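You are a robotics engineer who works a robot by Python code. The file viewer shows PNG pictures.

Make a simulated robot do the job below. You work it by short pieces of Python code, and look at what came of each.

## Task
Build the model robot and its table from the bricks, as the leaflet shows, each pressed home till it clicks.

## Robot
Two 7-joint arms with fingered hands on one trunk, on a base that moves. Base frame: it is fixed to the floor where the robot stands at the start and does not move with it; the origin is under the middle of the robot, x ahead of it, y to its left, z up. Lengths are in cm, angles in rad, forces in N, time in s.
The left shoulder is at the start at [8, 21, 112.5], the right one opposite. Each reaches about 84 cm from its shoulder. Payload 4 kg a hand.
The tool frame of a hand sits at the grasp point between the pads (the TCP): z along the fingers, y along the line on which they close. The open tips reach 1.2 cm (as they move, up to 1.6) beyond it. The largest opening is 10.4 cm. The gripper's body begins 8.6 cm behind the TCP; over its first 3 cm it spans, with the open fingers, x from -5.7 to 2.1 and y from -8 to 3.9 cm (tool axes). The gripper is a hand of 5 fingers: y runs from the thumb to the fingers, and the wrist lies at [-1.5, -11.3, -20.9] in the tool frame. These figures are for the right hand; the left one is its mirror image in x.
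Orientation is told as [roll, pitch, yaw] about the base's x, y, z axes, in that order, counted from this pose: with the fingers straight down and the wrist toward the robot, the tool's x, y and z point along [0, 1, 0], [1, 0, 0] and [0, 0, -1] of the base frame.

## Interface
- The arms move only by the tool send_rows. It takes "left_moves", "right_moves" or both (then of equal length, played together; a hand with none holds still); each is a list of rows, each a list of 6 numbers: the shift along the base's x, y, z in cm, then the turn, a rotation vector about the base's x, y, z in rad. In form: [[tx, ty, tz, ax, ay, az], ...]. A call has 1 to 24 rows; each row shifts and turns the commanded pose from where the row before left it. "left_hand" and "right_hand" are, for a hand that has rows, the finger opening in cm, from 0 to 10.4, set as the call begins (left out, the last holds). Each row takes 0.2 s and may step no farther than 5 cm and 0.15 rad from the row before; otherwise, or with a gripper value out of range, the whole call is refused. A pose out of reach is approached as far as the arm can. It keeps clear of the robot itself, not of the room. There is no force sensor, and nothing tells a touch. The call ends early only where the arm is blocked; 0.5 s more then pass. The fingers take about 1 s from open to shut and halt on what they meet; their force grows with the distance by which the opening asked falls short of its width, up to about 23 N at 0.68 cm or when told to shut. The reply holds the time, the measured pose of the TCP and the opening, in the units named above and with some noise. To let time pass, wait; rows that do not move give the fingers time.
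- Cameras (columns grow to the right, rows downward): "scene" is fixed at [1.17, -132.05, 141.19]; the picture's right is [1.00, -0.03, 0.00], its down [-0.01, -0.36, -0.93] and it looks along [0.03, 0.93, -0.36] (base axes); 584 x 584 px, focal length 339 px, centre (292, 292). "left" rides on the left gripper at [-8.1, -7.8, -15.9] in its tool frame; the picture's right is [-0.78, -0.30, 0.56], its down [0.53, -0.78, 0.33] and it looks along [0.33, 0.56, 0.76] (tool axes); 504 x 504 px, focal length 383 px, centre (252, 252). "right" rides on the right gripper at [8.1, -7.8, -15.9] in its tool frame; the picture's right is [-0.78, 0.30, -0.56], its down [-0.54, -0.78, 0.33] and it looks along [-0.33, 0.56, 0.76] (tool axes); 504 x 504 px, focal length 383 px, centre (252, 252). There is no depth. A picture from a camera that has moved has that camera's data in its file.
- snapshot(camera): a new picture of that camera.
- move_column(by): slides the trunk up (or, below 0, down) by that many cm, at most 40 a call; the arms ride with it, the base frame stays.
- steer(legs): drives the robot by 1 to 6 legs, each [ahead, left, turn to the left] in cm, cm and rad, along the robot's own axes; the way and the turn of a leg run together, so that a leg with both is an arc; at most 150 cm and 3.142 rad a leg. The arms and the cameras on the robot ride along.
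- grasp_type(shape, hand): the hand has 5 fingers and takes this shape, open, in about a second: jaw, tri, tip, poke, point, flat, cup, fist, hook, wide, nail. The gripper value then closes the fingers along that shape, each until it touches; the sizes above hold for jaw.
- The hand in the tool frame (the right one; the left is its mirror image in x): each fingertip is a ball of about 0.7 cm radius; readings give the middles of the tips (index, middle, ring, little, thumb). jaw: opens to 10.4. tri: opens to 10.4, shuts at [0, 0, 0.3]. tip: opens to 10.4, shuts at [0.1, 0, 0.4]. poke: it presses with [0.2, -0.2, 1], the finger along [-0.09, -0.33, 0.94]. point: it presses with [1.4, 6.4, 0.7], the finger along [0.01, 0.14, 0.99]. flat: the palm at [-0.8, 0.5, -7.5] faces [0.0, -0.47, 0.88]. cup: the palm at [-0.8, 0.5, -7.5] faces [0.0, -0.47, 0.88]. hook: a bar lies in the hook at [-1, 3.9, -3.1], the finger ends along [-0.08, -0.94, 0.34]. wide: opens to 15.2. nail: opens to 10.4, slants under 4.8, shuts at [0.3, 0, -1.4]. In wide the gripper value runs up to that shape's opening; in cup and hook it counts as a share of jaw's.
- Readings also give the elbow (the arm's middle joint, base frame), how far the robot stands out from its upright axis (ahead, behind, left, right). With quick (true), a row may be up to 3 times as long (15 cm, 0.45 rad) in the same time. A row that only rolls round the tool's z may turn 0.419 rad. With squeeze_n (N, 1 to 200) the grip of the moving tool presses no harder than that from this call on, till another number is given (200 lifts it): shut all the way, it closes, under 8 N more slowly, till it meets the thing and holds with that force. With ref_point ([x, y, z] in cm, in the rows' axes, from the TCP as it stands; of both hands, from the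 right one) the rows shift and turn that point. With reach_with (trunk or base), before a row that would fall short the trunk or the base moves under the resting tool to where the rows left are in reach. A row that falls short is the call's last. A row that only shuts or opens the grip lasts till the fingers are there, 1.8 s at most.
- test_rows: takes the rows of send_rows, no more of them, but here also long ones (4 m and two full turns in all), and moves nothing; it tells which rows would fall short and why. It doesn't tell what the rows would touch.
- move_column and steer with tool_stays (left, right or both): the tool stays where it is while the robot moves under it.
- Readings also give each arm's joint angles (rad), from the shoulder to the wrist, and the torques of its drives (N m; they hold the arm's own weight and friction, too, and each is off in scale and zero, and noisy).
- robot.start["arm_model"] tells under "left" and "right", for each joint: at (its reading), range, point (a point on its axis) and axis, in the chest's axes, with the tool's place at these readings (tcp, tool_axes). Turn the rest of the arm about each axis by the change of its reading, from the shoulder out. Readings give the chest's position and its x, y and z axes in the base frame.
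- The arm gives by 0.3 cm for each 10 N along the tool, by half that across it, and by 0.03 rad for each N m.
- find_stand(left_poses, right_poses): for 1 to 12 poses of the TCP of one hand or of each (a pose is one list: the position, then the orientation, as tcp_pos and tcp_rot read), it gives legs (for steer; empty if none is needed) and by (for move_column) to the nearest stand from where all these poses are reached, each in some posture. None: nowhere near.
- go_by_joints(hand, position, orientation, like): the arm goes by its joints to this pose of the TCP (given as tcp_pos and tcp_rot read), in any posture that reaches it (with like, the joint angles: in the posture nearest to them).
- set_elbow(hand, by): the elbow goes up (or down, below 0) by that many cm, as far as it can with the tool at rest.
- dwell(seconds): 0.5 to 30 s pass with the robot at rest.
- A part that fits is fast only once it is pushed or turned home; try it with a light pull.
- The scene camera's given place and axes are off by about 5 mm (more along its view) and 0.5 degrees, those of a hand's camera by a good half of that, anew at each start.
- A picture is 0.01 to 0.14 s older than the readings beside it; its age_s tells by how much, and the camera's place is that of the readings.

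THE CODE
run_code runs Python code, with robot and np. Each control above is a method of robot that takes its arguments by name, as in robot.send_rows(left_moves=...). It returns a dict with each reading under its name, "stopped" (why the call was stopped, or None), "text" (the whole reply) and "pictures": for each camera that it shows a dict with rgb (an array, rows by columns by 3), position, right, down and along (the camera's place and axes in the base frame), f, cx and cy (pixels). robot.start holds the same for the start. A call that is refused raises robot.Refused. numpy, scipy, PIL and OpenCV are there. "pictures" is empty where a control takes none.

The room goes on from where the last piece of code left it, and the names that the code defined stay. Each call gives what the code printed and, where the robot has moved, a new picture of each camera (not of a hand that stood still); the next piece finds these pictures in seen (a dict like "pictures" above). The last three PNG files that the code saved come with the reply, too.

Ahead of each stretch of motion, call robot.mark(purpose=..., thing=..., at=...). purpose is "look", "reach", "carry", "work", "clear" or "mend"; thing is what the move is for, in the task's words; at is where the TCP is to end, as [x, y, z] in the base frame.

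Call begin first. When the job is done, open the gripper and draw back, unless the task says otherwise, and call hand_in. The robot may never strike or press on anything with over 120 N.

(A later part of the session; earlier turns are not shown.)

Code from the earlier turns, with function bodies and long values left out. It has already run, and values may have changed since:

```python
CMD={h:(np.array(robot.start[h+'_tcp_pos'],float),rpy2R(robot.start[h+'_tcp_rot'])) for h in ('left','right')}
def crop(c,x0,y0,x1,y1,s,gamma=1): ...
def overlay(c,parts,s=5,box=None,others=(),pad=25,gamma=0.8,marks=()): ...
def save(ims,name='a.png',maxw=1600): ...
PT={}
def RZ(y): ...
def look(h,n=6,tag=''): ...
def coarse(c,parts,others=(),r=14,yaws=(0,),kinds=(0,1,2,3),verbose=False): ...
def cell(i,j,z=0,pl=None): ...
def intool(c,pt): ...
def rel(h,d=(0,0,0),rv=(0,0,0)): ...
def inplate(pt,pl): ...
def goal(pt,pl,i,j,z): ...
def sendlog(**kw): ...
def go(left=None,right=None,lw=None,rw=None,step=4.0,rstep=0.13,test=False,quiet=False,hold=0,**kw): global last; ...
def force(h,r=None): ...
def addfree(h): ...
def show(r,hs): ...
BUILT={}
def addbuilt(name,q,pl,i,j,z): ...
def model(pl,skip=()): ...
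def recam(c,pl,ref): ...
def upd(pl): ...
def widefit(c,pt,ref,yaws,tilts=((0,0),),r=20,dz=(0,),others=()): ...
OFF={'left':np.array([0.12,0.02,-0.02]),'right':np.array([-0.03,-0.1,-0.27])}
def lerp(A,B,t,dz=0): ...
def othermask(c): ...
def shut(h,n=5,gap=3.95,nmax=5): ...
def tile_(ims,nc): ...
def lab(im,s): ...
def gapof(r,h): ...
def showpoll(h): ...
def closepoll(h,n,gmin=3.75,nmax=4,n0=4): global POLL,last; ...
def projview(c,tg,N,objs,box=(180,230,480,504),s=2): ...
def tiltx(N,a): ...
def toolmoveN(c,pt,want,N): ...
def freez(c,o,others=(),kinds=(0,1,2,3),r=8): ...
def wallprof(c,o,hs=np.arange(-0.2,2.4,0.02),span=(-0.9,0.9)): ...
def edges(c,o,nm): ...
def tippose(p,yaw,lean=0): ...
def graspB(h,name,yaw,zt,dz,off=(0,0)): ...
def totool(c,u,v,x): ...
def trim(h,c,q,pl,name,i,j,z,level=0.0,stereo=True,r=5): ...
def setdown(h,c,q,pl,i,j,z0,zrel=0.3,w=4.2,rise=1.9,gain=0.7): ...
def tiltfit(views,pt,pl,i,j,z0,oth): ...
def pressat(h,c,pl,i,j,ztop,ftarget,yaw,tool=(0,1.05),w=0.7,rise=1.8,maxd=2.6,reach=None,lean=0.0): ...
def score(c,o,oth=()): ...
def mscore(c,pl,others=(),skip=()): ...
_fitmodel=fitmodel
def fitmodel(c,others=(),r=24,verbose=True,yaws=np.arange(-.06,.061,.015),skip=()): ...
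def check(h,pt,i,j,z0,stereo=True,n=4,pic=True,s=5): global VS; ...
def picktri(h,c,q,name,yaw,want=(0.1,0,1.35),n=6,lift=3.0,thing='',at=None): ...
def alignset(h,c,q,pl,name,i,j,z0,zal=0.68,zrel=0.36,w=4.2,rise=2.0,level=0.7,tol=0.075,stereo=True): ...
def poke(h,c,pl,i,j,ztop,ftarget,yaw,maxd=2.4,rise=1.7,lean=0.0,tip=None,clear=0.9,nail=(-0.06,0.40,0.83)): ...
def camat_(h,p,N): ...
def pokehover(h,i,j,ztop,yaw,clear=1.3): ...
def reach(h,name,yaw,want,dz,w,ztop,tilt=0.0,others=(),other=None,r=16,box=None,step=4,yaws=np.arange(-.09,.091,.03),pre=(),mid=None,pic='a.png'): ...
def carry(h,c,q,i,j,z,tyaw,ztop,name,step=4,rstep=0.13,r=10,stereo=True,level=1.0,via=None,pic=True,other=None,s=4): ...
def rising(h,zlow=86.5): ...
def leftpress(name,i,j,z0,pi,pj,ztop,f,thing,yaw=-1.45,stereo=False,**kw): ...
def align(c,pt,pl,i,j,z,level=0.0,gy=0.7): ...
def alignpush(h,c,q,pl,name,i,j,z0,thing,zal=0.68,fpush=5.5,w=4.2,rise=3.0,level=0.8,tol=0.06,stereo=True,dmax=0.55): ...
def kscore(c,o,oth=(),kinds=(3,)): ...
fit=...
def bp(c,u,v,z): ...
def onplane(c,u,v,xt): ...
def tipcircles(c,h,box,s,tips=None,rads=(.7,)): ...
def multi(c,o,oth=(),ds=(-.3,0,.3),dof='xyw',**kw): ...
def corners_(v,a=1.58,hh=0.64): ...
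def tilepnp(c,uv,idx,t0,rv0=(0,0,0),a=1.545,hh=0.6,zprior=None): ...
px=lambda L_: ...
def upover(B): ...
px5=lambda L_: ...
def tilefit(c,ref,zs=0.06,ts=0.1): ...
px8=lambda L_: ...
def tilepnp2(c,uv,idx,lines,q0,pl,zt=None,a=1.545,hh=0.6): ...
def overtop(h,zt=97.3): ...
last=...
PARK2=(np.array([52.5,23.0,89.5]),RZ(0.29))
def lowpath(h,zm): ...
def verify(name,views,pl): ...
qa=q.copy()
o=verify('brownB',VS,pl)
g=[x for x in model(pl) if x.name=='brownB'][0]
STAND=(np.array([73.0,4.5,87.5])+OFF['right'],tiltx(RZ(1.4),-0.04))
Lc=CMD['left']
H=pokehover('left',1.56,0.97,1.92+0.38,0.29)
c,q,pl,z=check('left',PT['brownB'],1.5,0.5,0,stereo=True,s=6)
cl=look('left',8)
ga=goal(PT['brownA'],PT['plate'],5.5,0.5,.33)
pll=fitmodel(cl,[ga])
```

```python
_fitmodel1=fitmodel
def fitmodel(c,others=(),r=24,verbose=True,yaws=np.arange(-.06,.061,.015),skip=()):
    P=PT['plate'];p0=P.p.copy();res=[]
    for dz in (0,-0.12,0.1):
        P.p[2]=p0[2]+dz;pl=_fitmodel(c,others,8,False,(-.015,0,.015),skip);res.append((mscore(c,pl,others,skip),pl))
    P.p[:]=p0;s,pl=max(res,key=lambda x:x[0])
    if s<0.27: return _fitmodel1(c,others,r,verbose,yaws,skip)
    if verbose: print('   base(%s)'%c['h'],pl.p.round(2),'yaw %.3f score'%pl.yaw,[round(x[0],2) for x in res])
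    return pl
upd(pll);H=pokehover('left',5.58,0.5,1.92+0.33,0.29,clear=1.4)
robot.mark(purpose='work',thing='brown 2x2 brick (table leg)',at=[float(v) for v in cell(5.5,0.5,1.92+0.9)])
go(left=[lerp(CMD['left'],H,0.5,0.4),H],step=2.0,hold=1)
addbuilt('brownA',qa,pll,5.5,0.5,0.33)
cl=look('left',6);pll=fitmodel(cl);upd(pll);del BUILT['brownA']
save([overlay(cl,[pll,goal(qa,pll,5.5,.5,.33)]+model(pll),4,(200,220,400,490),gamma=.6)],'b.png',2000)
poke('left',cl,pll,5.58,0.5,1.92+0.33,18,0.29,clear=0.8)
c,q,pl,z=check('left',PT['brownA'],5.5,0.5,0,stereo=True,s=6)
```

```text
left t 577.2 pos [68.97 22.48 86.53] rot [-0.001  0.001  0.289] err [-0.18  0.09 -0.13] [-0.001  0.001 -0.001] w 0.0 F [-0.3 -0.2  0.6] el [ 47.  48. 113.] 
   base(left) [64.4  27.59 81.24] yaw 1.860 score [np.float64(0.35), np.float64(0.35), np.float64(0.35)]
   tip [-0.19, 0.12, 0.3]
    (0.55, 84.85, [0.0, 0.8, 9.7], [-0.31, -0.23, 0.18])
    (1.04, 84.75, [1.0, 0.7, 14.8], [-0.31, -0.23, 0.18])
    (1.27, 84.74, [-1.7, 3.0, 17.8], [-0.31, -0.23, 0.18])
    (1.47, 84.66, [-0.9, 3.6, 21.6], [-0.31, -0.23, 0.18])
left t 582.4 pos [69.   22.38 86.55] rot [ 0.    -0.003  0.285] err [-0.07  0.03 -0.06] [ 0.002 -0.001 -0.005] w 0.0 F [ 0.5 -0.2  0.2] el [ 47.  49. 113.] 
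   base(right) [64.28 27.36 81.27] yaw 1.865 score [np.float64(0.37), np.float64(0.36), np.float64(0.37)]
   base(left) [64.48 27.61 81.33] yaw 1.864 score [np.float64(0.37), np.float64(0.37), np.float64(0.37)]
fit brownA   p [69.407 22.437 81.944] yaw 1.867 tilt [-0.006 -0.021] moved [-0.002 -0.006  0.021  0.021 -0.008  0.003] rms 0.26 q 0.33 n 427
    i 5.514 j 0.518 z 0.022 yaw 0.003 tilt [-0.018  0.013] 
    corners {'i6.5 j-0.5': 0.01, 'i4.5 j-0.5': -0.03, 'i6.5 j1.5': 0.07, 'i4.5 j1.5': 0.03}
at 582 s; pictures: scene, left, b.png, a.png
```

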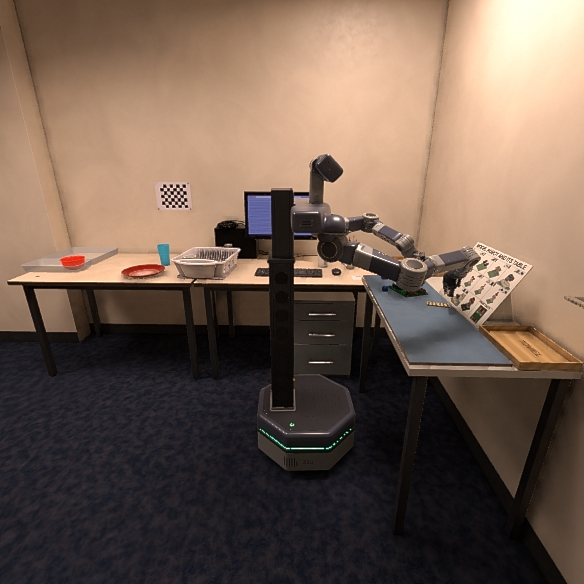

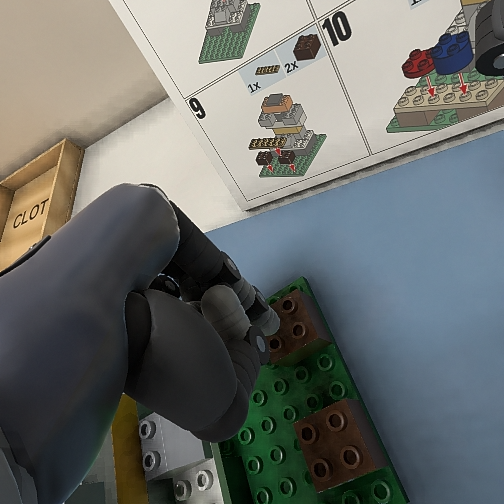

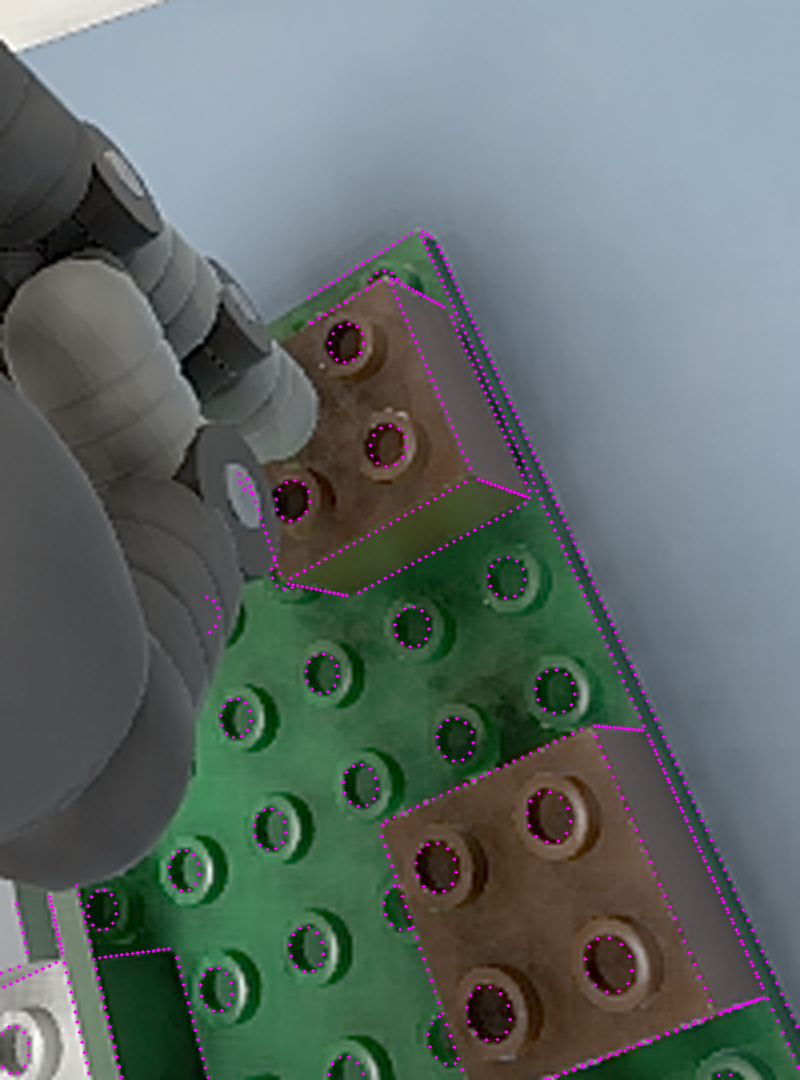

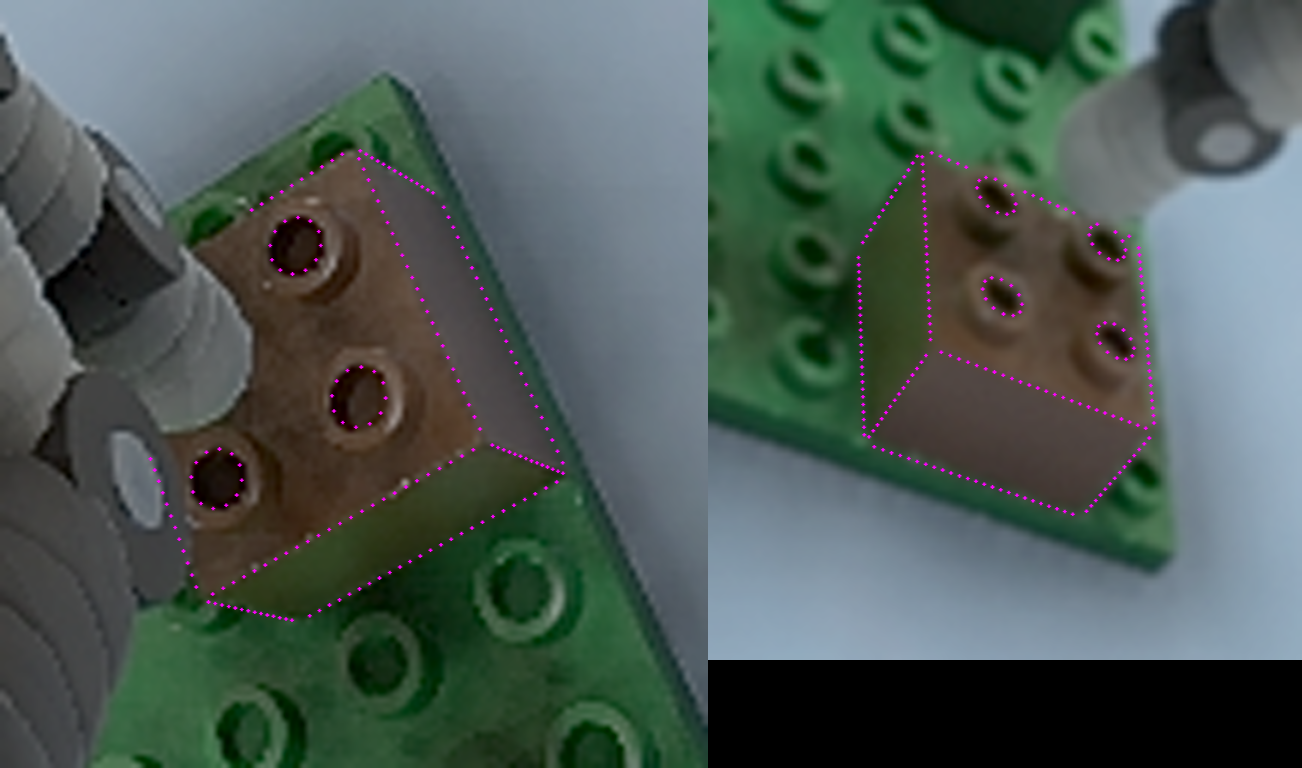

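```python
addbuilt('brownA',q,pl,5.5,0.5,0);h='right'
cr=look('right',5);qr=PT['tan'].copy();coarse(cr,qr,(),12,np.arange(-.06,.061,.02));fit(cr,qr,(),dof='xyw',rngs=(3,2,1.5,1.2,1.2));PT['tan']=qr.copy()
robot.mark(purpose='reach',thing='tan 2x6 plate (table top)',at=[float(v) for v in qr.p+[0,0,0.0]])
N=tiltx(RZ(qr.yaw+np.pi/2),-0.04);W=toolmoveN(cr,qr,(0.2,-0.12,0.09),N);Lc=CMD['left'];Hv=(W[0]+[0,0,1.5],W[1])
go(right=[CMD['right'],lerp(CMD['right'],Hv,0.7,0.8),Hv],left=[(Lc[0]+[-2,-0.3,1.3],Lc[1]),lerp(Lc,PARK2,0.7,0.8),PARK2],rw=3.4,step=2.4,hold=1)
print(np.array(last['right_fingertips'])[[0,1,4]].tolist())
cr=look('right',6);coarse(cr,qr,(),8,np.arange(-.02,.021,.02));fit(cr,qr,(),dof='xyw',rngs=(3,2,1.5,1.2,1.2));print(intool(cr,qr)[0]);PT['tan']=qr.copy()
ol=look('left',6);ol['mask']=othermask(ol);po=fitmodel(ol);pr_=fitmodel(cr);upd(po);VS=[ol,recam(cr,pr_,po)]
for nm in ('brownA','brownB'): verify(nm,VS,po)
save([overlay(cr,[qr],4,(130,210,360,440),gamma=.8)],'a.png',2000)
```

```text
fit tan      p [71.503  7.691 81.301] yaw -0.354 tilt [0. 0.] moved [ 0.024  0.015 -0.   ] rms 0.19 q 0.58 n 440
left t 585.1 pos [52.46 22.94 89.44] rot [ 0.    -0.003  0.285] err [-0.04 -0.06 -0.06] [ 0.001 -0.003 -0.005] w 0.0 F [ 1.2 -0.4 -1.4] el [ 46.  51. 114.] 
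right t 585.1 pos [71.65  7.99 82.67] rot [ 0.001 -0.039  1.215] err [-0.08  0.43  0.25] [-0.001  0.003 -0.002] w 3.37 F [ 0.1  0.5 -0.7] el [ 44. -22. 103.] 
[[0.19, 2.42, -1.3], [-0.86, -0.46, -4.71], [0.27, -2.43, -1.52]]
fit tan      p [71.505  7.667 81.301] yaw -0.356 tilt [0. 0.] moved [ 0.003 -0.025 -0.002] rms 0.26 q 0.46 n 276
[ 0.016 -0.354  1.408]
   base(left) [64.48 27.57 81.14] yaw 1.863 score [np.float64(0.43), np.float64(0.43), np.float64(0.43)]
   base(right) [64.32 27.36 81.2 ] yaw 1.866 score [np.float64(0.46), np.float64(0.46), np.float64(0.46)]
brownA
fit brownA   p [69.396 22.371 81.725] yaw 1.863 tilt [ 0.002 -0.001] moved [ 0.005  0.     0.001  0.002 -0.001  0.   ] rms 0.21 q 0.49 n 449
    i 5.505 j 0.501 z 0.001 yaw 0.000 tilt [-0.001  0.002] 
    corners {'i6.5 j-0.5': 0.0, 'i4.5 j-0.5': -0.0, 'i6.5 j1.5': 0.01, 'i4.5 j1.5': 0.0}
brownB
fit brownB   p [63.261 20.52  81.745] yaw -1.279 tilt [0.002 0.002] moved [-0.001 -0.     0.002 -0.002 -0.001 -0.   ] rms 0.25 q 0.46 n 461
    i 1.500 j 0.497 z 0.002 yaw -0.000 tilt [0.002 0.   ] 
    corners {'i0.5 j1.5': -0.0, 'i2.5 j1.5': -0.0, 'i0.5 j-0.5': 0.0, 'i2.5 j-0.5': 0.01}
at 585 s; pictures: scene, right, left, a.png
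```

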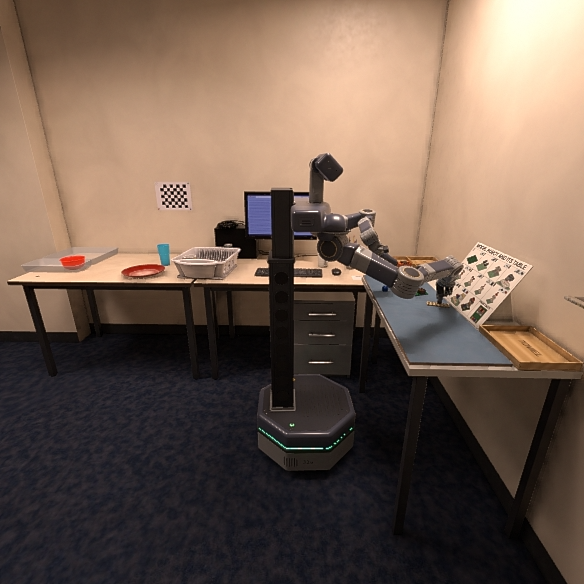

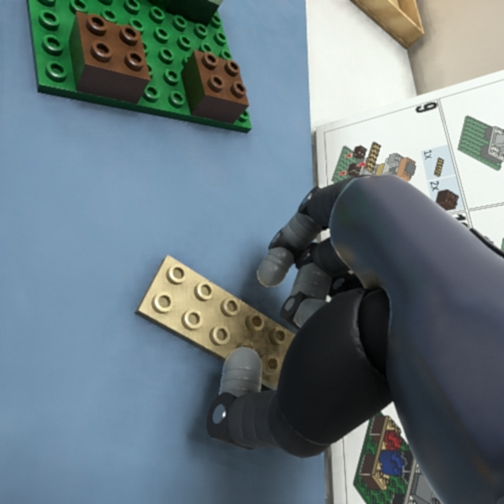

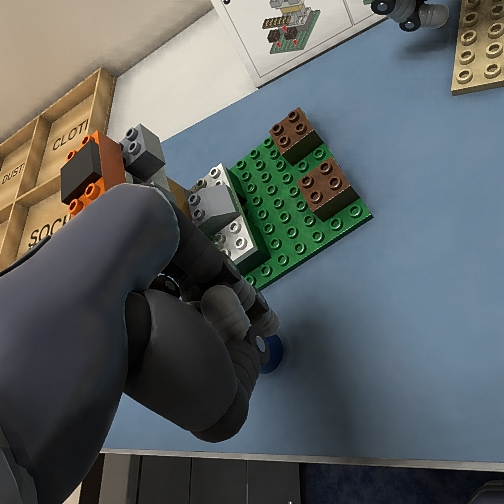

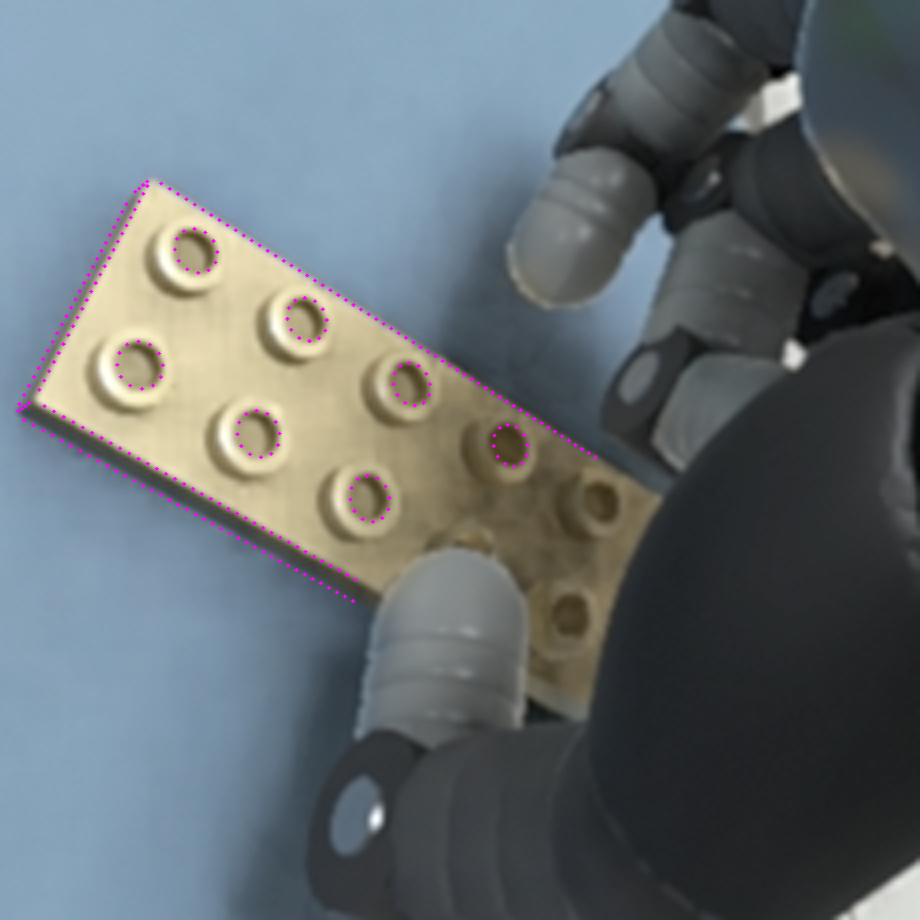

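```python
addfree(h);N=tiltx(RZ(qr.yaw+np.pi/2),-0.04);W=toolmoveN(cr,qr,(0.22,-0.1,0.06),N)
go(right=[(W[0]+[0,0,0.7],W[1]),W],step=0.45,hold=1)
cr=look('right',6);q1=qr.copy();coarse(cr,q1,(),6,(-.02,0,.02));fit(cr,q1,(),dof='xyw',rngs=(3,2,1.5,1.2,1.2));print(intool(cr,q1)[0])
qf=q1.copy();fit(cr,qf,(),dof='xyzw',rngs=(2,1.5,1.2,1.2,1.2));print(intool(cr,qf)[0])
save([overlay(cr,[q1],5,(140,230,340,430),gamma=.8)],'a.png',2000)
```

```text
right t 586.2 pos [71.75  7.72 81.45] rot [ 0.    -0.04   1.216] err [-0.1   0.42  0.38] [-0.002  0.001 -0.001] w 3.37 F [-0.5 -0.5  1.1] el [ 44. -22. 103.] 
fit tan      p [71.552  7.675 81.301] yaw -0.355 tilt [0. 0.] moved [-0.011 -0.     0.001] rms 0.24 q 0.47 n 275
[0.161 0.006 0.156]
fit tan      p [71.589  7.718 81.209] yaw -0.354 tilt [0. 0.] moved [ 0.036  0.042 -0.092  0.001] rms 0.21 q 0.52 n 276
[0.142 0.055 0.25 ]
at 586 s; pictures: scene, right, a.png
```

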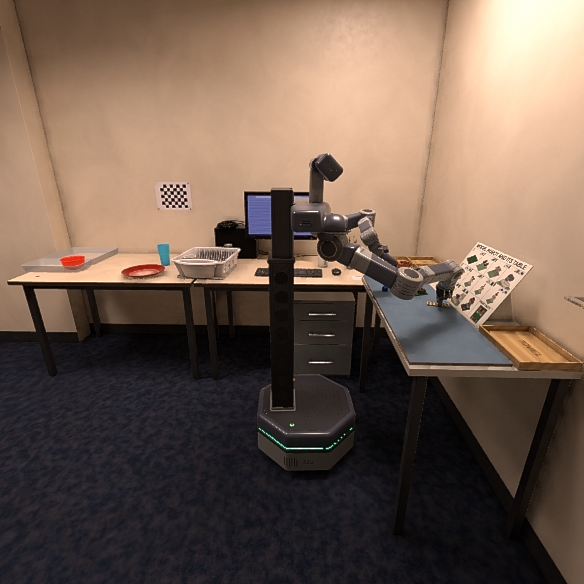

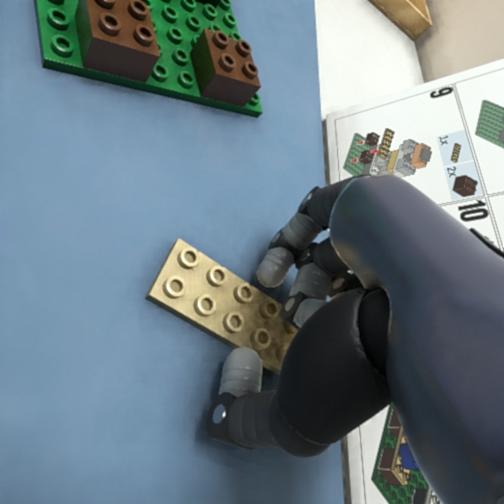

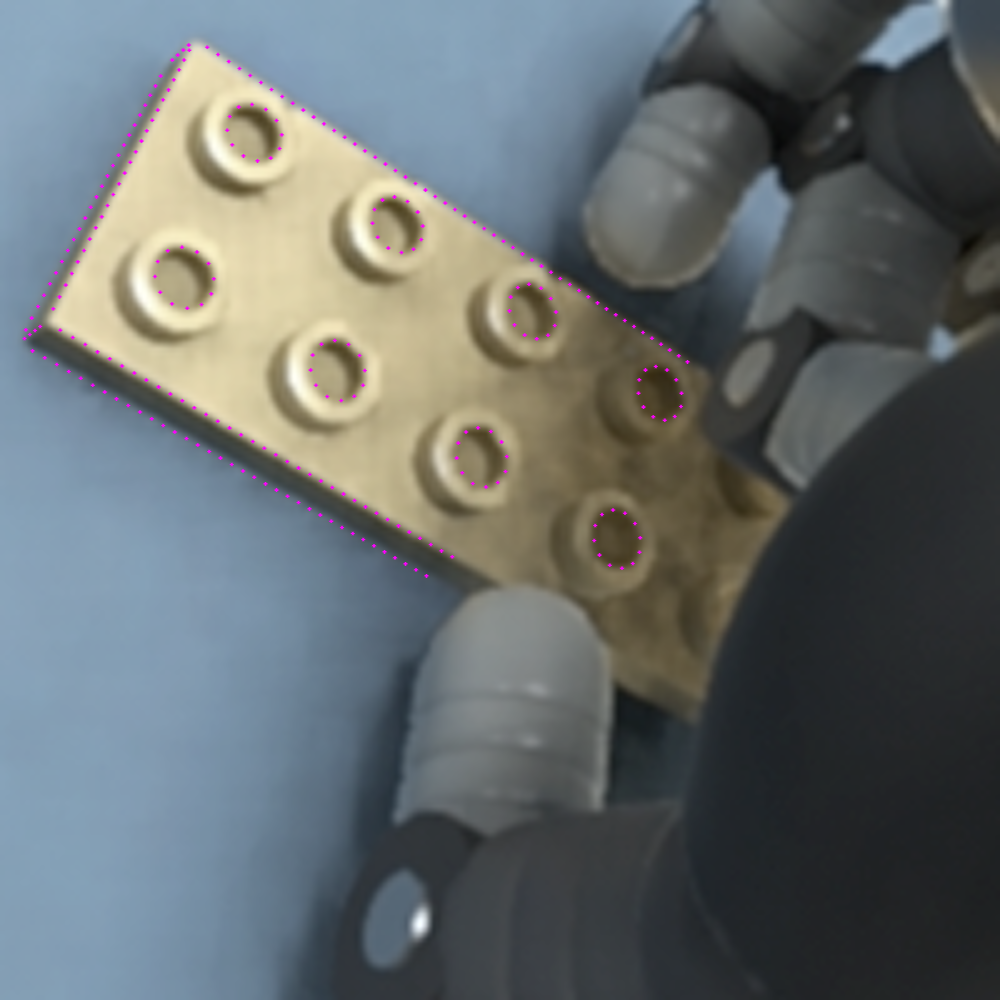

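```python
go(right=[rel(h,N@np.array([-0.05,0.06,0]))],rw=2.45,hold=2);print(np.array(last['right_fingertips'])[[0,4]].tolist())
f0=force(h)[2]
for k_ in range(3):
    go(right=[rel(h,(0,0,-0.12))])
    if force(h)[2]>2.0: break
c0=look('right',4);q1b=q1.copy();fit(c0,q1b,(),dof='xyzw',rngs=(3,2,1.5,1.2,1.2));print(intool(c0,q1b)[0])
last=sendlog(right_moves=[[0.]*6]*3,right_hand=1.85,squeeze_n=4);show(last,[h]);print(np.array(last['right_fingertips'])[[0,4]].tolist())
cr=look('right',5);q2=q1b.copy();fit(cr,q2,(),dof='xyzuvw',prior={'z':.1,'u':.1,'v':.1},rngs=(3,2,1.5,1.2,1.2));print(intool(cr,q2))
save([crop(c0,170,230,340,430,5,.8),overlay(cr,[q2],5,(140,230,340,430),gamma=.8)],'a.png',2000)
```

```text
right t 587.3 pos [71.73  7.79 81.33] rot [ 0.    -0.04   1.216] err [-0.19  0.45  0.26] [-0.002  0.001 -0.001] w 2.46 F [ 0.2  0.1 -0.1] el [ 44. -21. 103.] 
[[0.38, 1.82, -1.46], [0.15, -2.04, -1.49]]
right t 588.0 pos [71.82  7.78 81.23] rot [ 0.    -0.04   1.216] err [-0.1   0.44  0.28] [-0.002  0.001 -0.001] w 2.47 F [-0.7 -0.4  1. ] el [ 44. -22. 103.] 
right t 588.3 pos [71.83  7.77 81.18] rot [ 0.    -0.04   1.216] err [-0.09  0.43  0.35] [-0.002  0.001 -0.001] w 2.47 F [-0.2 -0.1  1. ] el [ 44. -22. 103.] 
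right t 588.6 pos [71.76  7.72 81.01] rot [-0.001 -0.04   1.216] err [-0.16  0.38  0.3 ] [-0.003 -0.    -0.001] w 2.47 F [-0.2 -0.9  3.9] el [ 44. -21. 102.] 
fit tan      p [71.65   7.805 81.16 ] yaw -0.354 tilt [0. 0.] moved [ 0.098  0.129 -0.141  0.001] rms 0.17 q 0.44 n 259
[0.318 0.008 0.004]
right t 589.7 pos [71.73  7.72 80.98] rot [ 0.001 -0.04   1.216] err [-0.19  0.38  0.27] [-0.002  0.002 -0.001] w 2.0 F [0.4 0.2 2.3] el [ 44. -21. 102.] 
[[0.34, 1.68, -1.43], [0.2, -1.67, -1.61]]
fit tan      p [71.773  7.747 81.161] yaw -0.351 tilt [-0.003 -0.005] moved [ 0.121 -0.061  0.     0.005 -0.003  0.003] rms 0.19 q 0.53 n 238
(array([ 0.163,  0.009, -0.025]), array([[-1.   ,  0.006, -0.001],
       [ 0.006,  0.999,  0.032],
       [ 0.001,  0.032, -0.999]]))
at 590 s; pictures: scene, right, a.png
```

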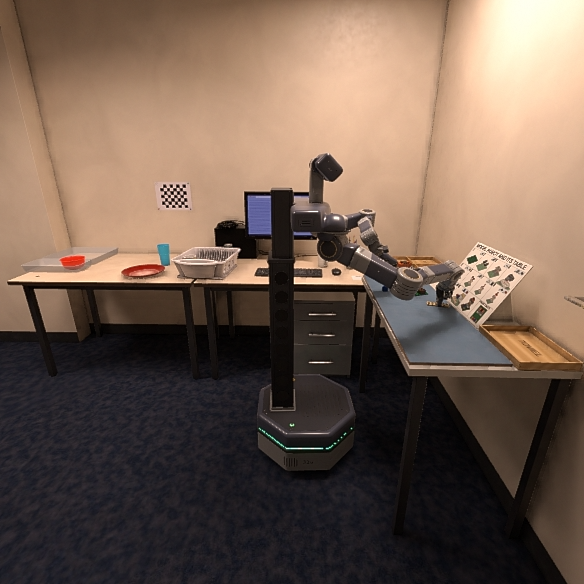

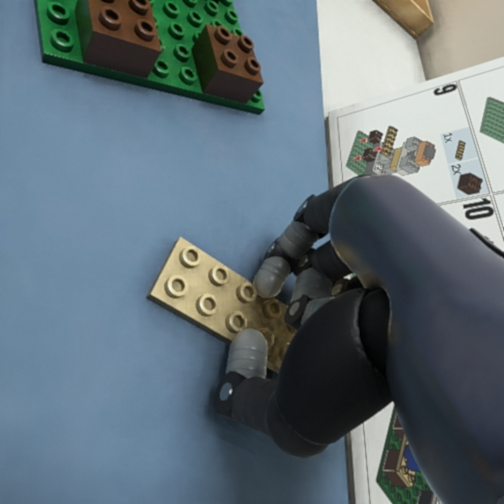

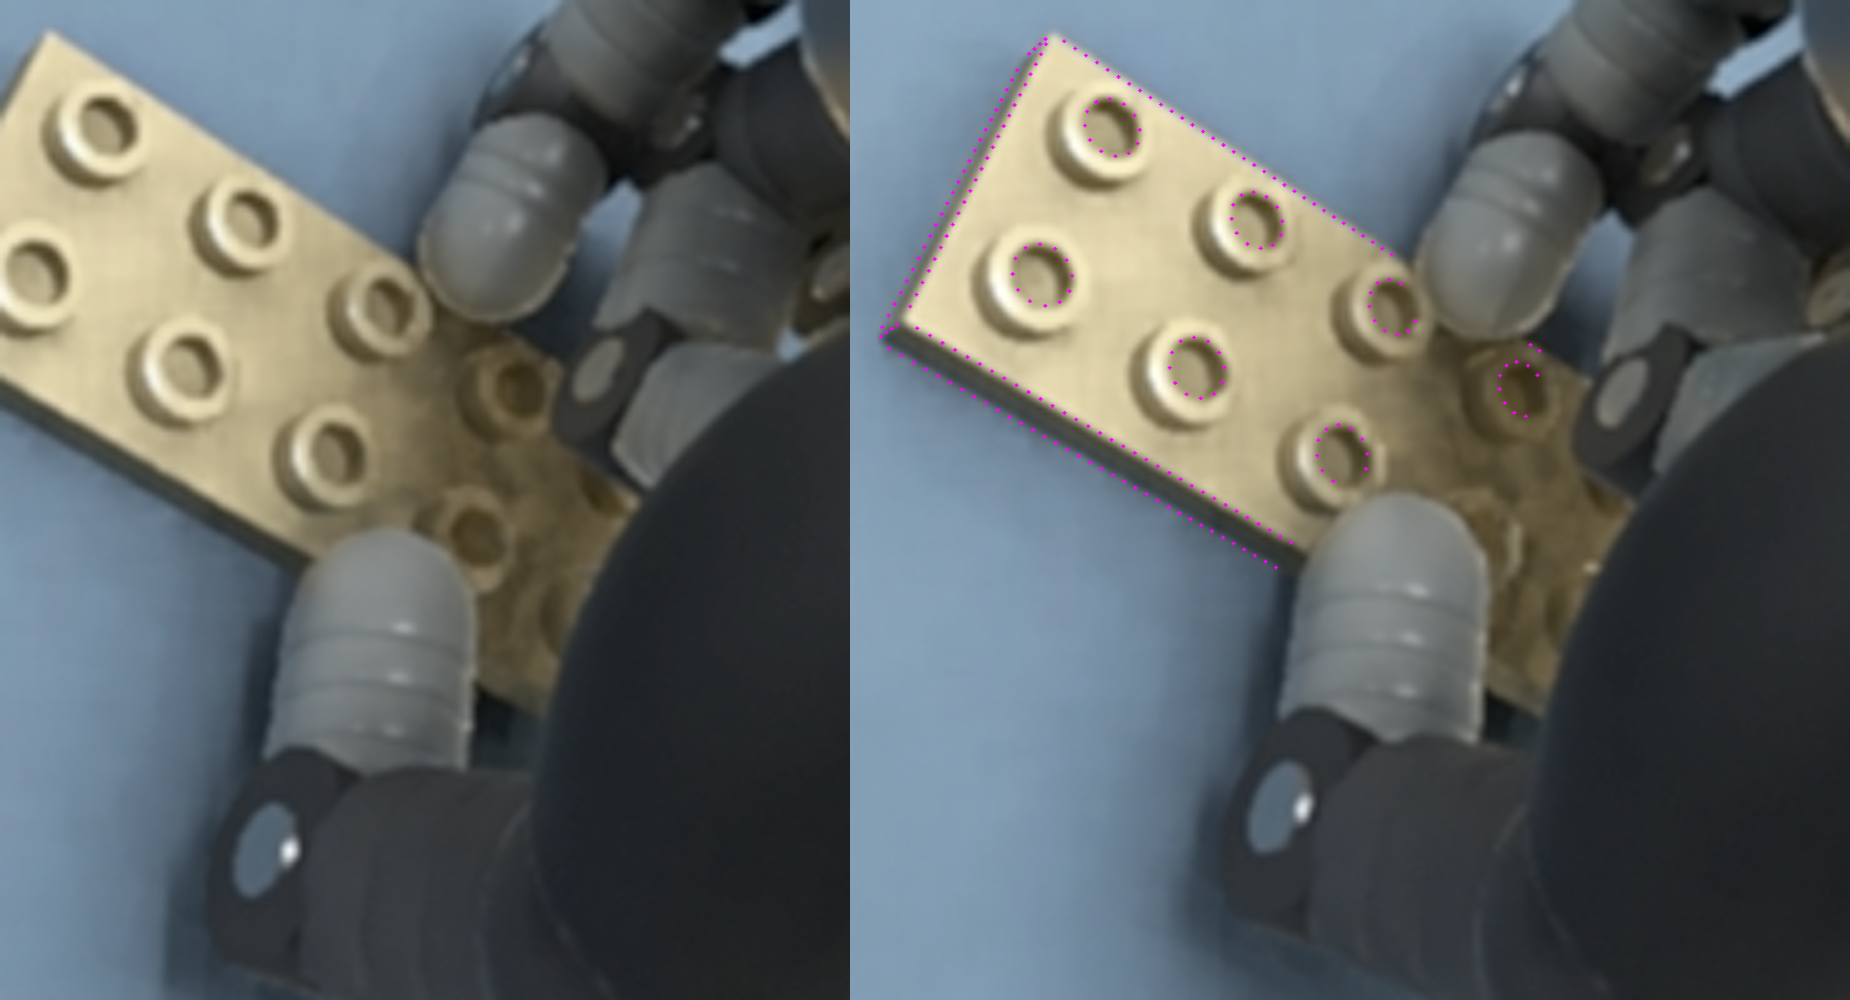

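```python
last=sendlog(right_moves=[[0.]*6]*2,right_hand=1.52,squeeze_n=4);show(last,[h]);print(np.array(last['right_fingertips'])[[0,4]].tolist())
ref=intool(cr,q2);c_prev=cr
robot.mark(purpose='carry',thing='tan 2x6 plate (table top)',at=[float(v) for v in cell(3.5,0.5,1.92)])
go(right=[rel(h,(0,0,1.3))],step=0.45,hold=1);print(np.array(last['right_fingertips'])[[0,4]].tolist())
c=look(h,4);q=widefit(c,q2,ref,yaws=(-0.05,0,0.05),dz=(0,0.4,1.1),tilts=((0,0),(0,.1),(0,-.1)),r=10)
save([crop(c_prev,140,230,340,430,4.8,.8),overlay(c,[q],5,(140,230,340,430),gamma=.8)],'a.png',2000)
```

```text
right t 590.3 pos [71.79  7.72 81.03] rot [ 0.001 -0.041  1.216] err [-0.13  0.38  0.32] [-0.001  0.001 -0.001] w 1.89 F [1.4 0.1 3.1] el [ 44. -21. 102.] 
[[0.34, 1.68, -1.43], [0.31, -1.65, -1.6]]
right t 591.4 pos [71.8   7.67 82.26] rot [ 0.    -0.038  1.216] err [-0.12  0.33  0.25] [-0.004  0.001 -0.001] w 1.71 F [ 0.7  0.8 -1.6] el [ 44. -22. 103.] 
[[0.25, 1.63, -1.4], [0.37, -1.58, -1.47]]
  score 0.50 in tool [0.293 0.023 0.129] yaw -0.378 tilt [-0.011 -0.012] z 82.26
  score 0.50 in tool [0.295 0.023 0.131] yaw -0.377 tilt [-0.009 -0.012] z 82.26
  score 0.50 in tool [ 0.306 -0.018  0.055] yaw -0.378 tilt [-0.008 -0.003] z 82.34
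at 591 s; pictures: scene, right, a.png
```

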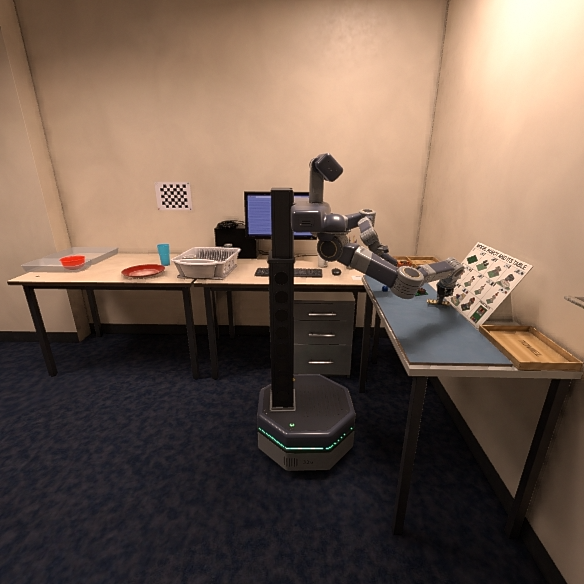

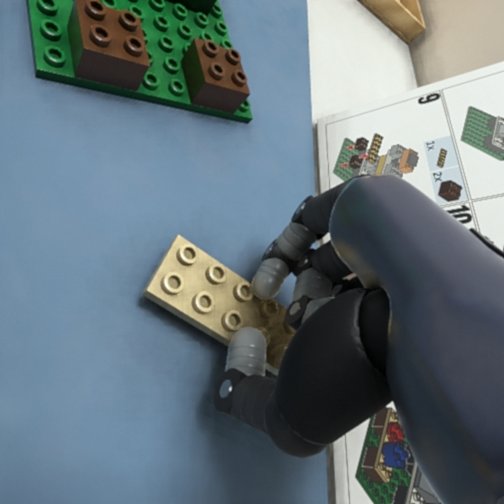

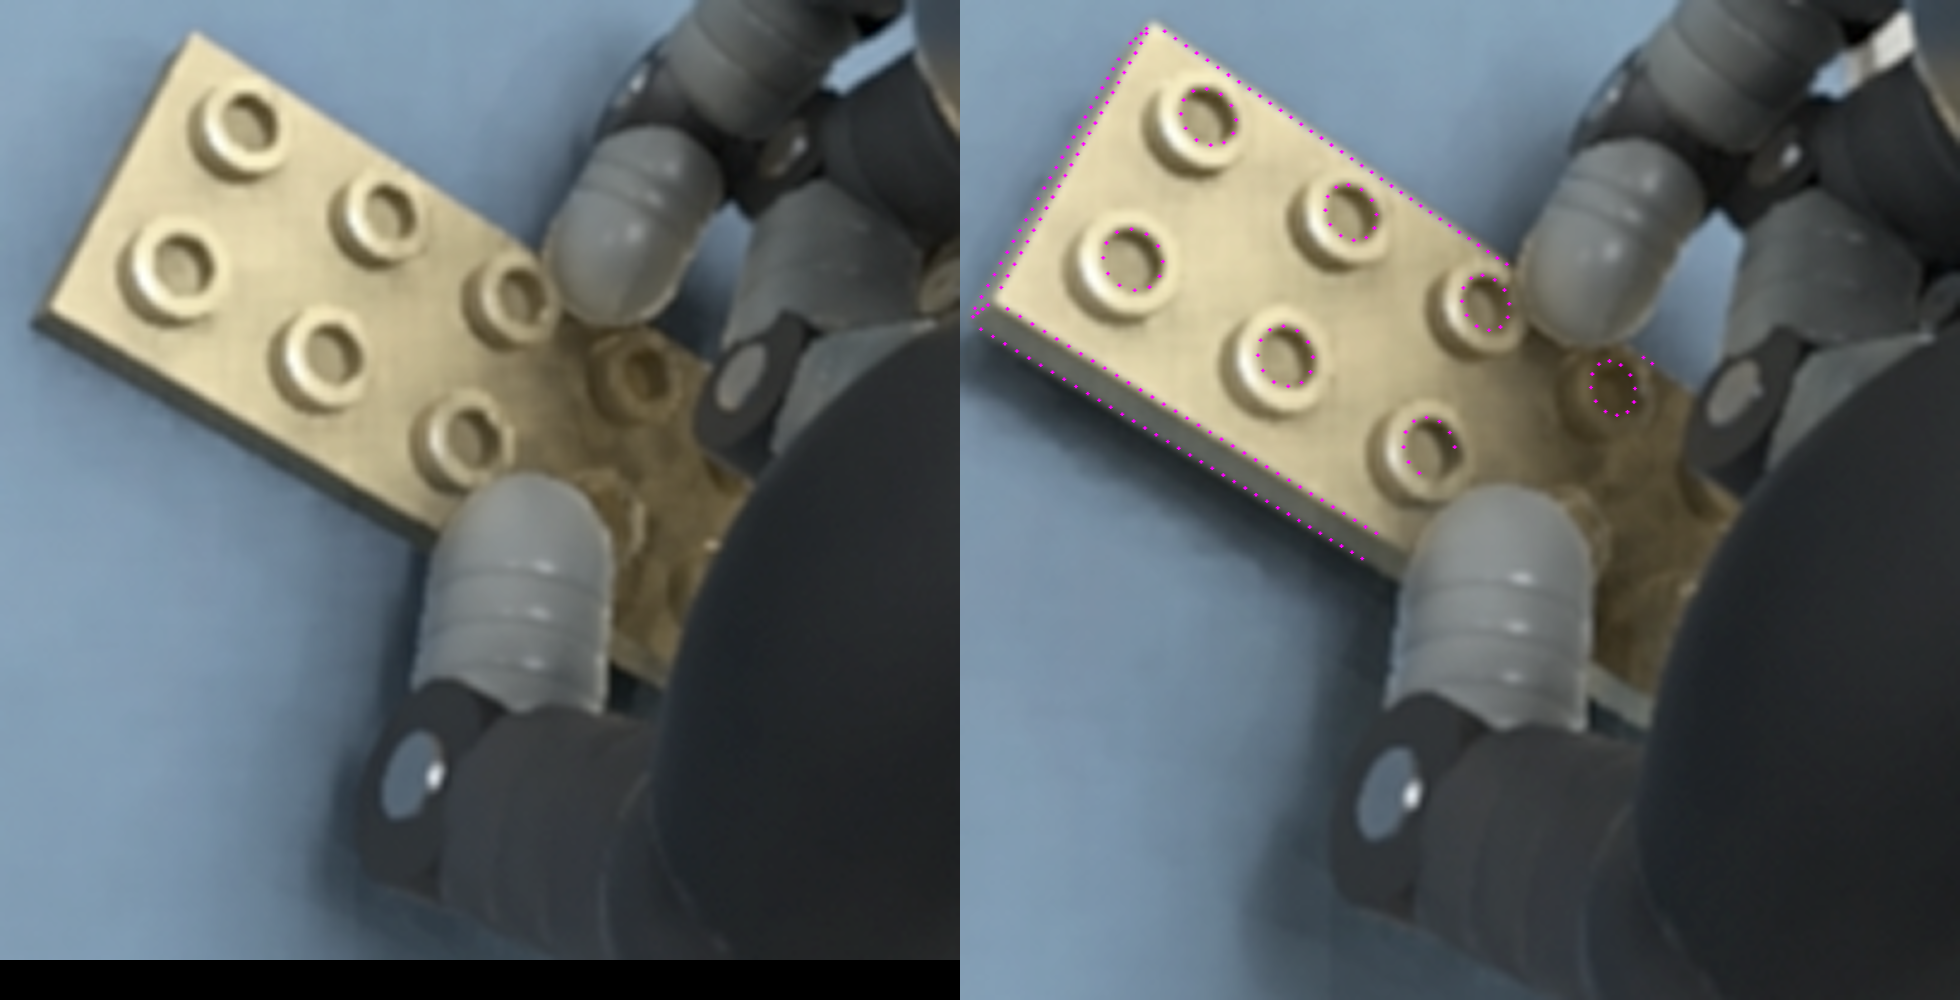

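```python
def earlyup(h,dz=0.5):
    def f(B):
        A=CMD[h];out=[]
        for t,z in ((0.1,0.5*(A[0][2]+B[0][2])),(0.4,B[0][2]+dz),(0.85,B[0][2]+dz)):
            w=lerp(A,B,t);w[0][2]=z;out.append(w)
        return out+[B]
    return f
c,q,pl,k=carry('right',c,q,3.5,0.5,1.92+1.15,1.86,86,'tan',via=earlyup('right'),level=0.6,step=1.8,rstep=0.08,s=4)
```

```text
right t 594.6 pos [66.66 21.57 85.02] rot [ 0.003 -0.013  1.884] err [-0.08  0.36  0.26] [-0.    -0.001 -0.003] w 1.71 F [-0.1 -0.1  0.5] el [ 49.  -9. 106.] 
   tips [[0.25, 1.63, -1.4], [-0.86, -0.45, -5.38], [0.37, -1.58, -1.47]]
fit tan      p [66.459 21.522 84.96 ] yaw 0.283 tilt [-0.009  0.01 ] moved [-0.011  0.026  0.001 -0.    -0.004 -0.008] rms 0.20 q 0.48 n 244
   mono   i 3.609 j 0.627 z 3.087 yaw -0.014 tilt [0.011 0.008] in tool [0.276 0.004 0.128]
fit tan      p [66.458 21.416 85.13 ] yaw 0.283 tilt [-0.014  0.026] moved [-0.004 -0.095  0.17  -0.016 -0.005 -0.   ] rms 0.22 q 0.48 n 568
   stereo i 3.588 j 0.564 z 3.256 yaw -0.015 tilt [0.027 0.008] in tool [ 0.31  -0.093 -0.043]
at 595 s; pictures: scene, right, a.png
```

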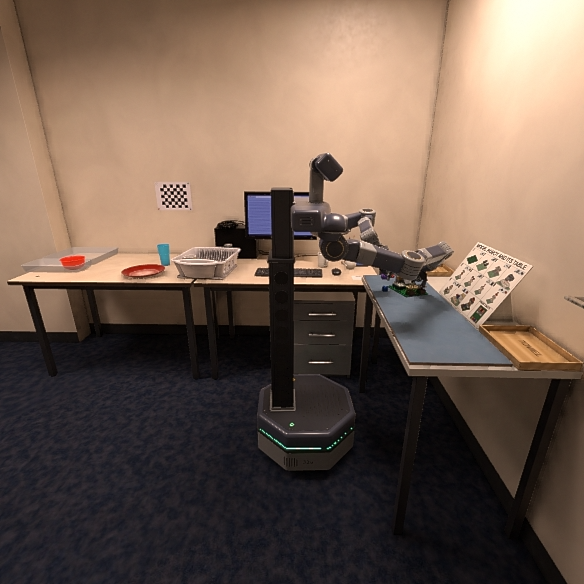

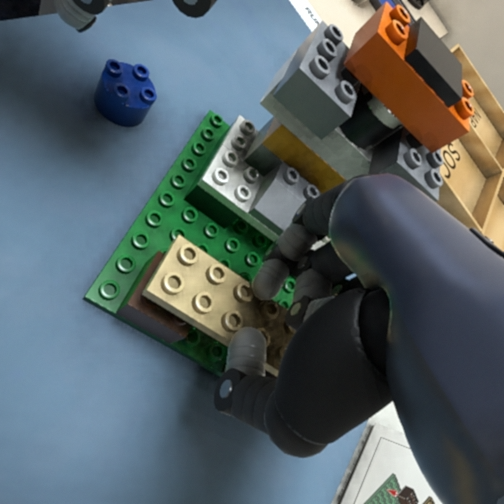

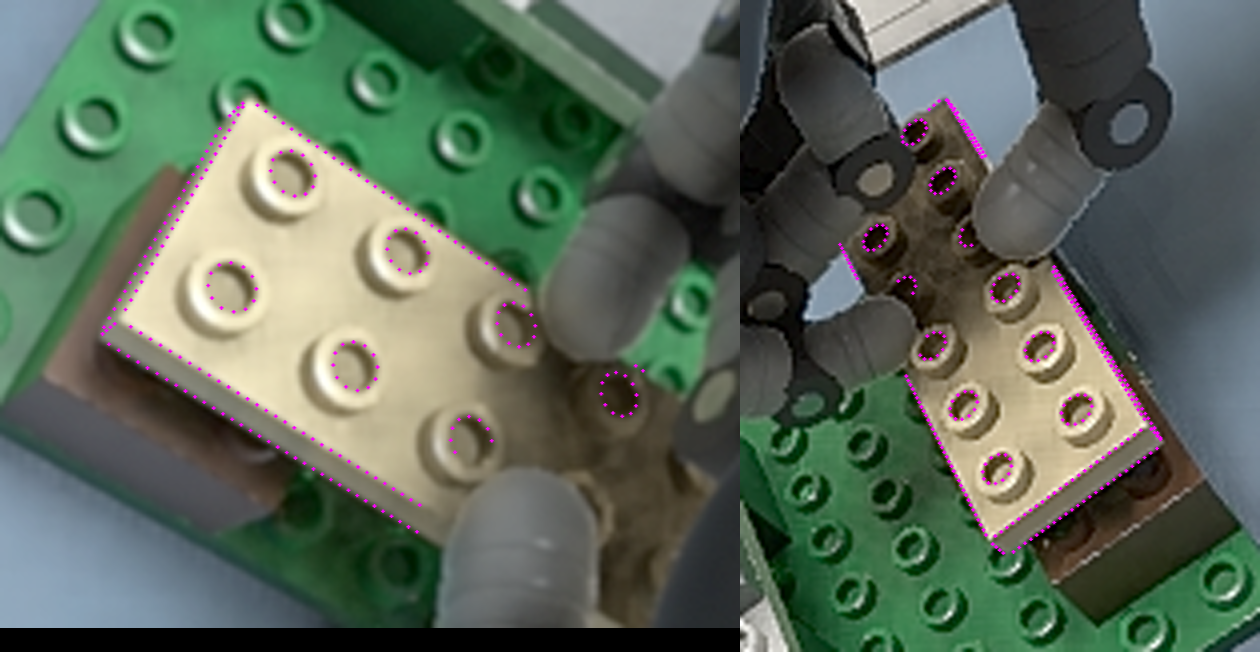

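```python
name='tan';i,j,z0=3.5,0.5,1.92
c,q,pl,k=trim(h,c,q,pl,name,i,j,z0+0.68,level=0.7);d=inplate(q,pl)
if max(abs(d['i']-i),abs(d['j']-j))>0.055 or abs(d['yaw'])>0.012:
    c,q,pl,k=trim(h,c,q,pl,name,i+0.25*(d['i']-i),j+0.25*(d['j']-j),max(z0+0.56,d['z']-0.15),level=0.5);d=inplate(q,pl)
save([overlay(v,[q],4,others=model(pl),gamma=.7) for v in (c,k)],'a.png',2000)
```

```text
right t 595.3 pos [66.63 21.51 84.39] rot [ 0.009 -0.028  1.89 ] err [-0.    0.43  0.29] [-0.005 -0.002 -0.007] w 1.71 F [-0.5  0.2 -1. ] el [ 49.  -9. 105.] 
fit tan      p [66.489 21.418 84.423] yaw 0.285 tilt [-0.011  0.013] moved [ 0.006  0.015 -0.014 -0.001 -0.007 -0.003] rms 0.20 q 0.47 n 241
   mono   i 3.526 j 0.526 z 2.567 yaw -0.010 tilt [0.015 0.009] in tool [ 0.295 -0.084 -0.028]
fit tan      p [66.481 21.409 84.425] yaw 0.287 tilt [-0.008  0.015] moved [-0.006 -0.008  0.002 -0.002  0.004  0.002] rms 0.24 q 0.46 n 564
   stereo i 3.520 j 0.522 z 2.569 yaw -0.008 tilt [0.016 0.005] in tool [ 0.306 -0.091 -0.03 ]
at 595 s; pictures: scene, right, a.png
```

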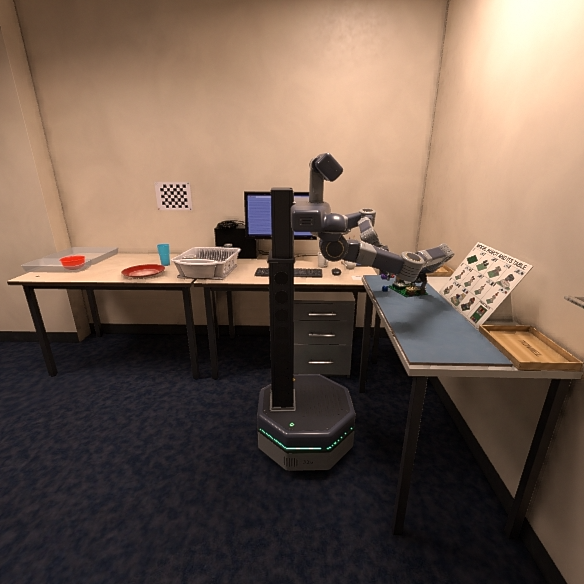

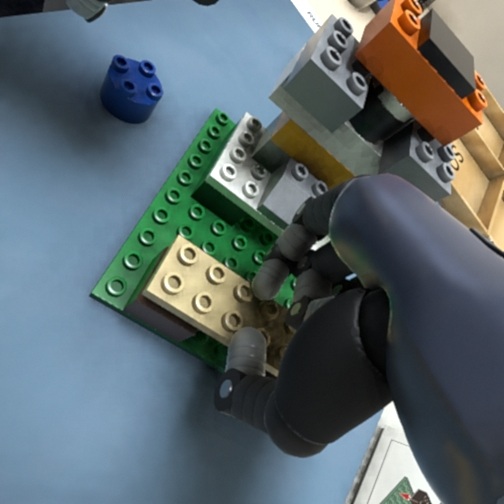

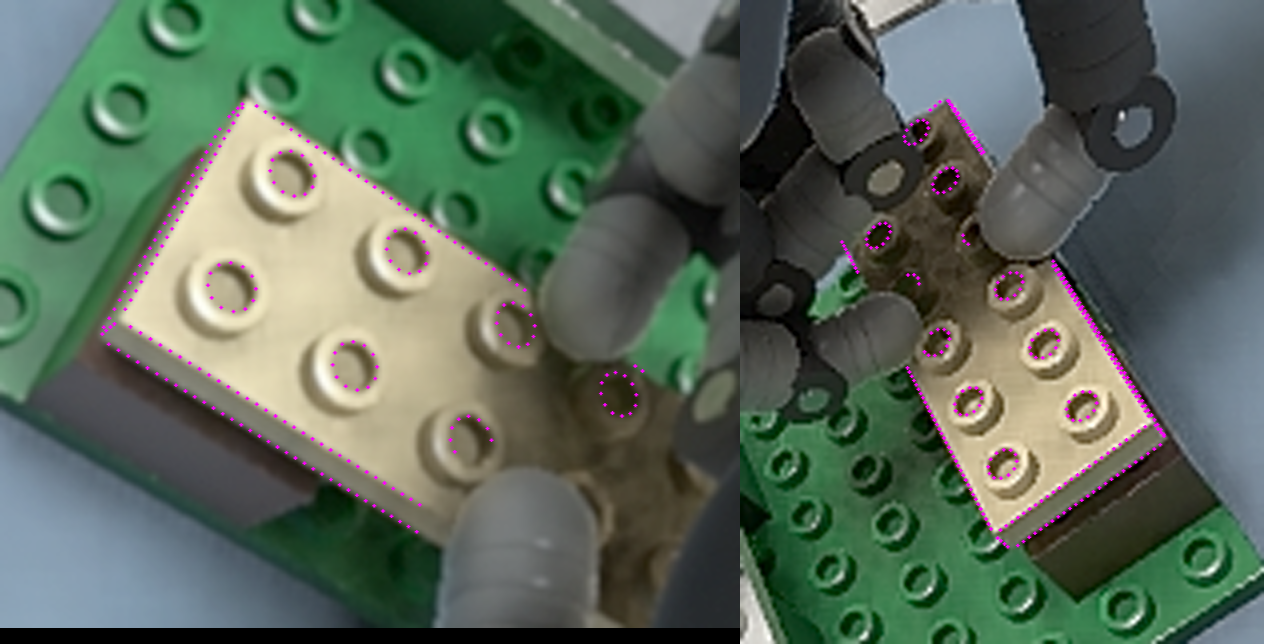

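```python
PT[name].R=q.R.copy();W=align(c,q,pl,d['i']+.7*(i-d['i']),d['j']+.7*(j-d['j']),z0+0.12,level=0.5,gy=0.7)
robot.mark(purpose='work',thing='tan 2x6 plate (table top)',at=[float(v) for v in W[0]])
go(right=[W],step=0.28)
if force(h)[2]<3: go(right=[rel(h,(0,0,-0.15))])
robot.mark(purpose='clear',thing='tan 2x6 plate (table top)',at=[float(v) for v in CMD[h][0]+[0,0,2.0]])
go(right=[rel(h,(0,0,0.2))],rw=3.1,hold=2,squeeze_n=200);print(np.array(last['right_fingertips'])[[0,4]].tolist())
go(right=[rel(h,(0,0,1.7))],step=0.85)
c,q,pl,z=check(h,PT[name],i,j,z0,stereo=True,s=4)
```

```text
right t 596.0 pos [66.45 21.45 83.98] rot [ 0.006 -0.038  1.898] err [-0.16  0.4   0.41] [-0.001 -0.006 -0.005] w 1.68 F [-0.5 -0.7  5.6] el [ 49.  -9. 105.] 
right t 597.6 pos [66.62 21.46 84.11] rot [ 0.006 -0.037  1.898] err [0.01 0.41 0.34] [-0.002 -0.006 -0.005] w 3.17 F [-0.3  0.1 -0.5] el [ 49.  -9. 105.] 
[[0.23, 2.3, -1.41], [0.15, -2.38, -1.6]]
right t 598.5 pos [66.44 21.55 85.91] rot [ 0.006 -0.037  1.898] err [-0.17  0.5   0.44] [-0.002 -0.006 -0.005] w 3.17 F [-0.3  0.2 -1.5] el [ 49.  -9. 106.] 
   base(left) [64.45 27.58 81.12] yaw 1.863 score [np.float64(0.39), np.float64(0.39), np.float64(0.39)]
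   base(right) [64.46 27.22 81.19] yaw 1.865 score [np.float64(0.36), np.float64(0.36), np.float64(0.36)]
fit tan      p [66.323 21.1   84.081] yaw 0.294 tilt [0.002 0.003] moved [ 0.008 -0.    -0.007 -0.     0.002  0.   ] rms 0.22 q 0.50 n 710
    i 3.504 j 0.499 z 2.273 yaw 0.000 tilt [-0.    -0.002] 
    corners {'i0.5 j-0.5': 0.36, 'i0.5 j1.5': 0.36, 'i6.5 j-0.5': 0.34, 'i6.5 j1.5': 0.34}
at 598 s; pictures: scene, right, a.png
```

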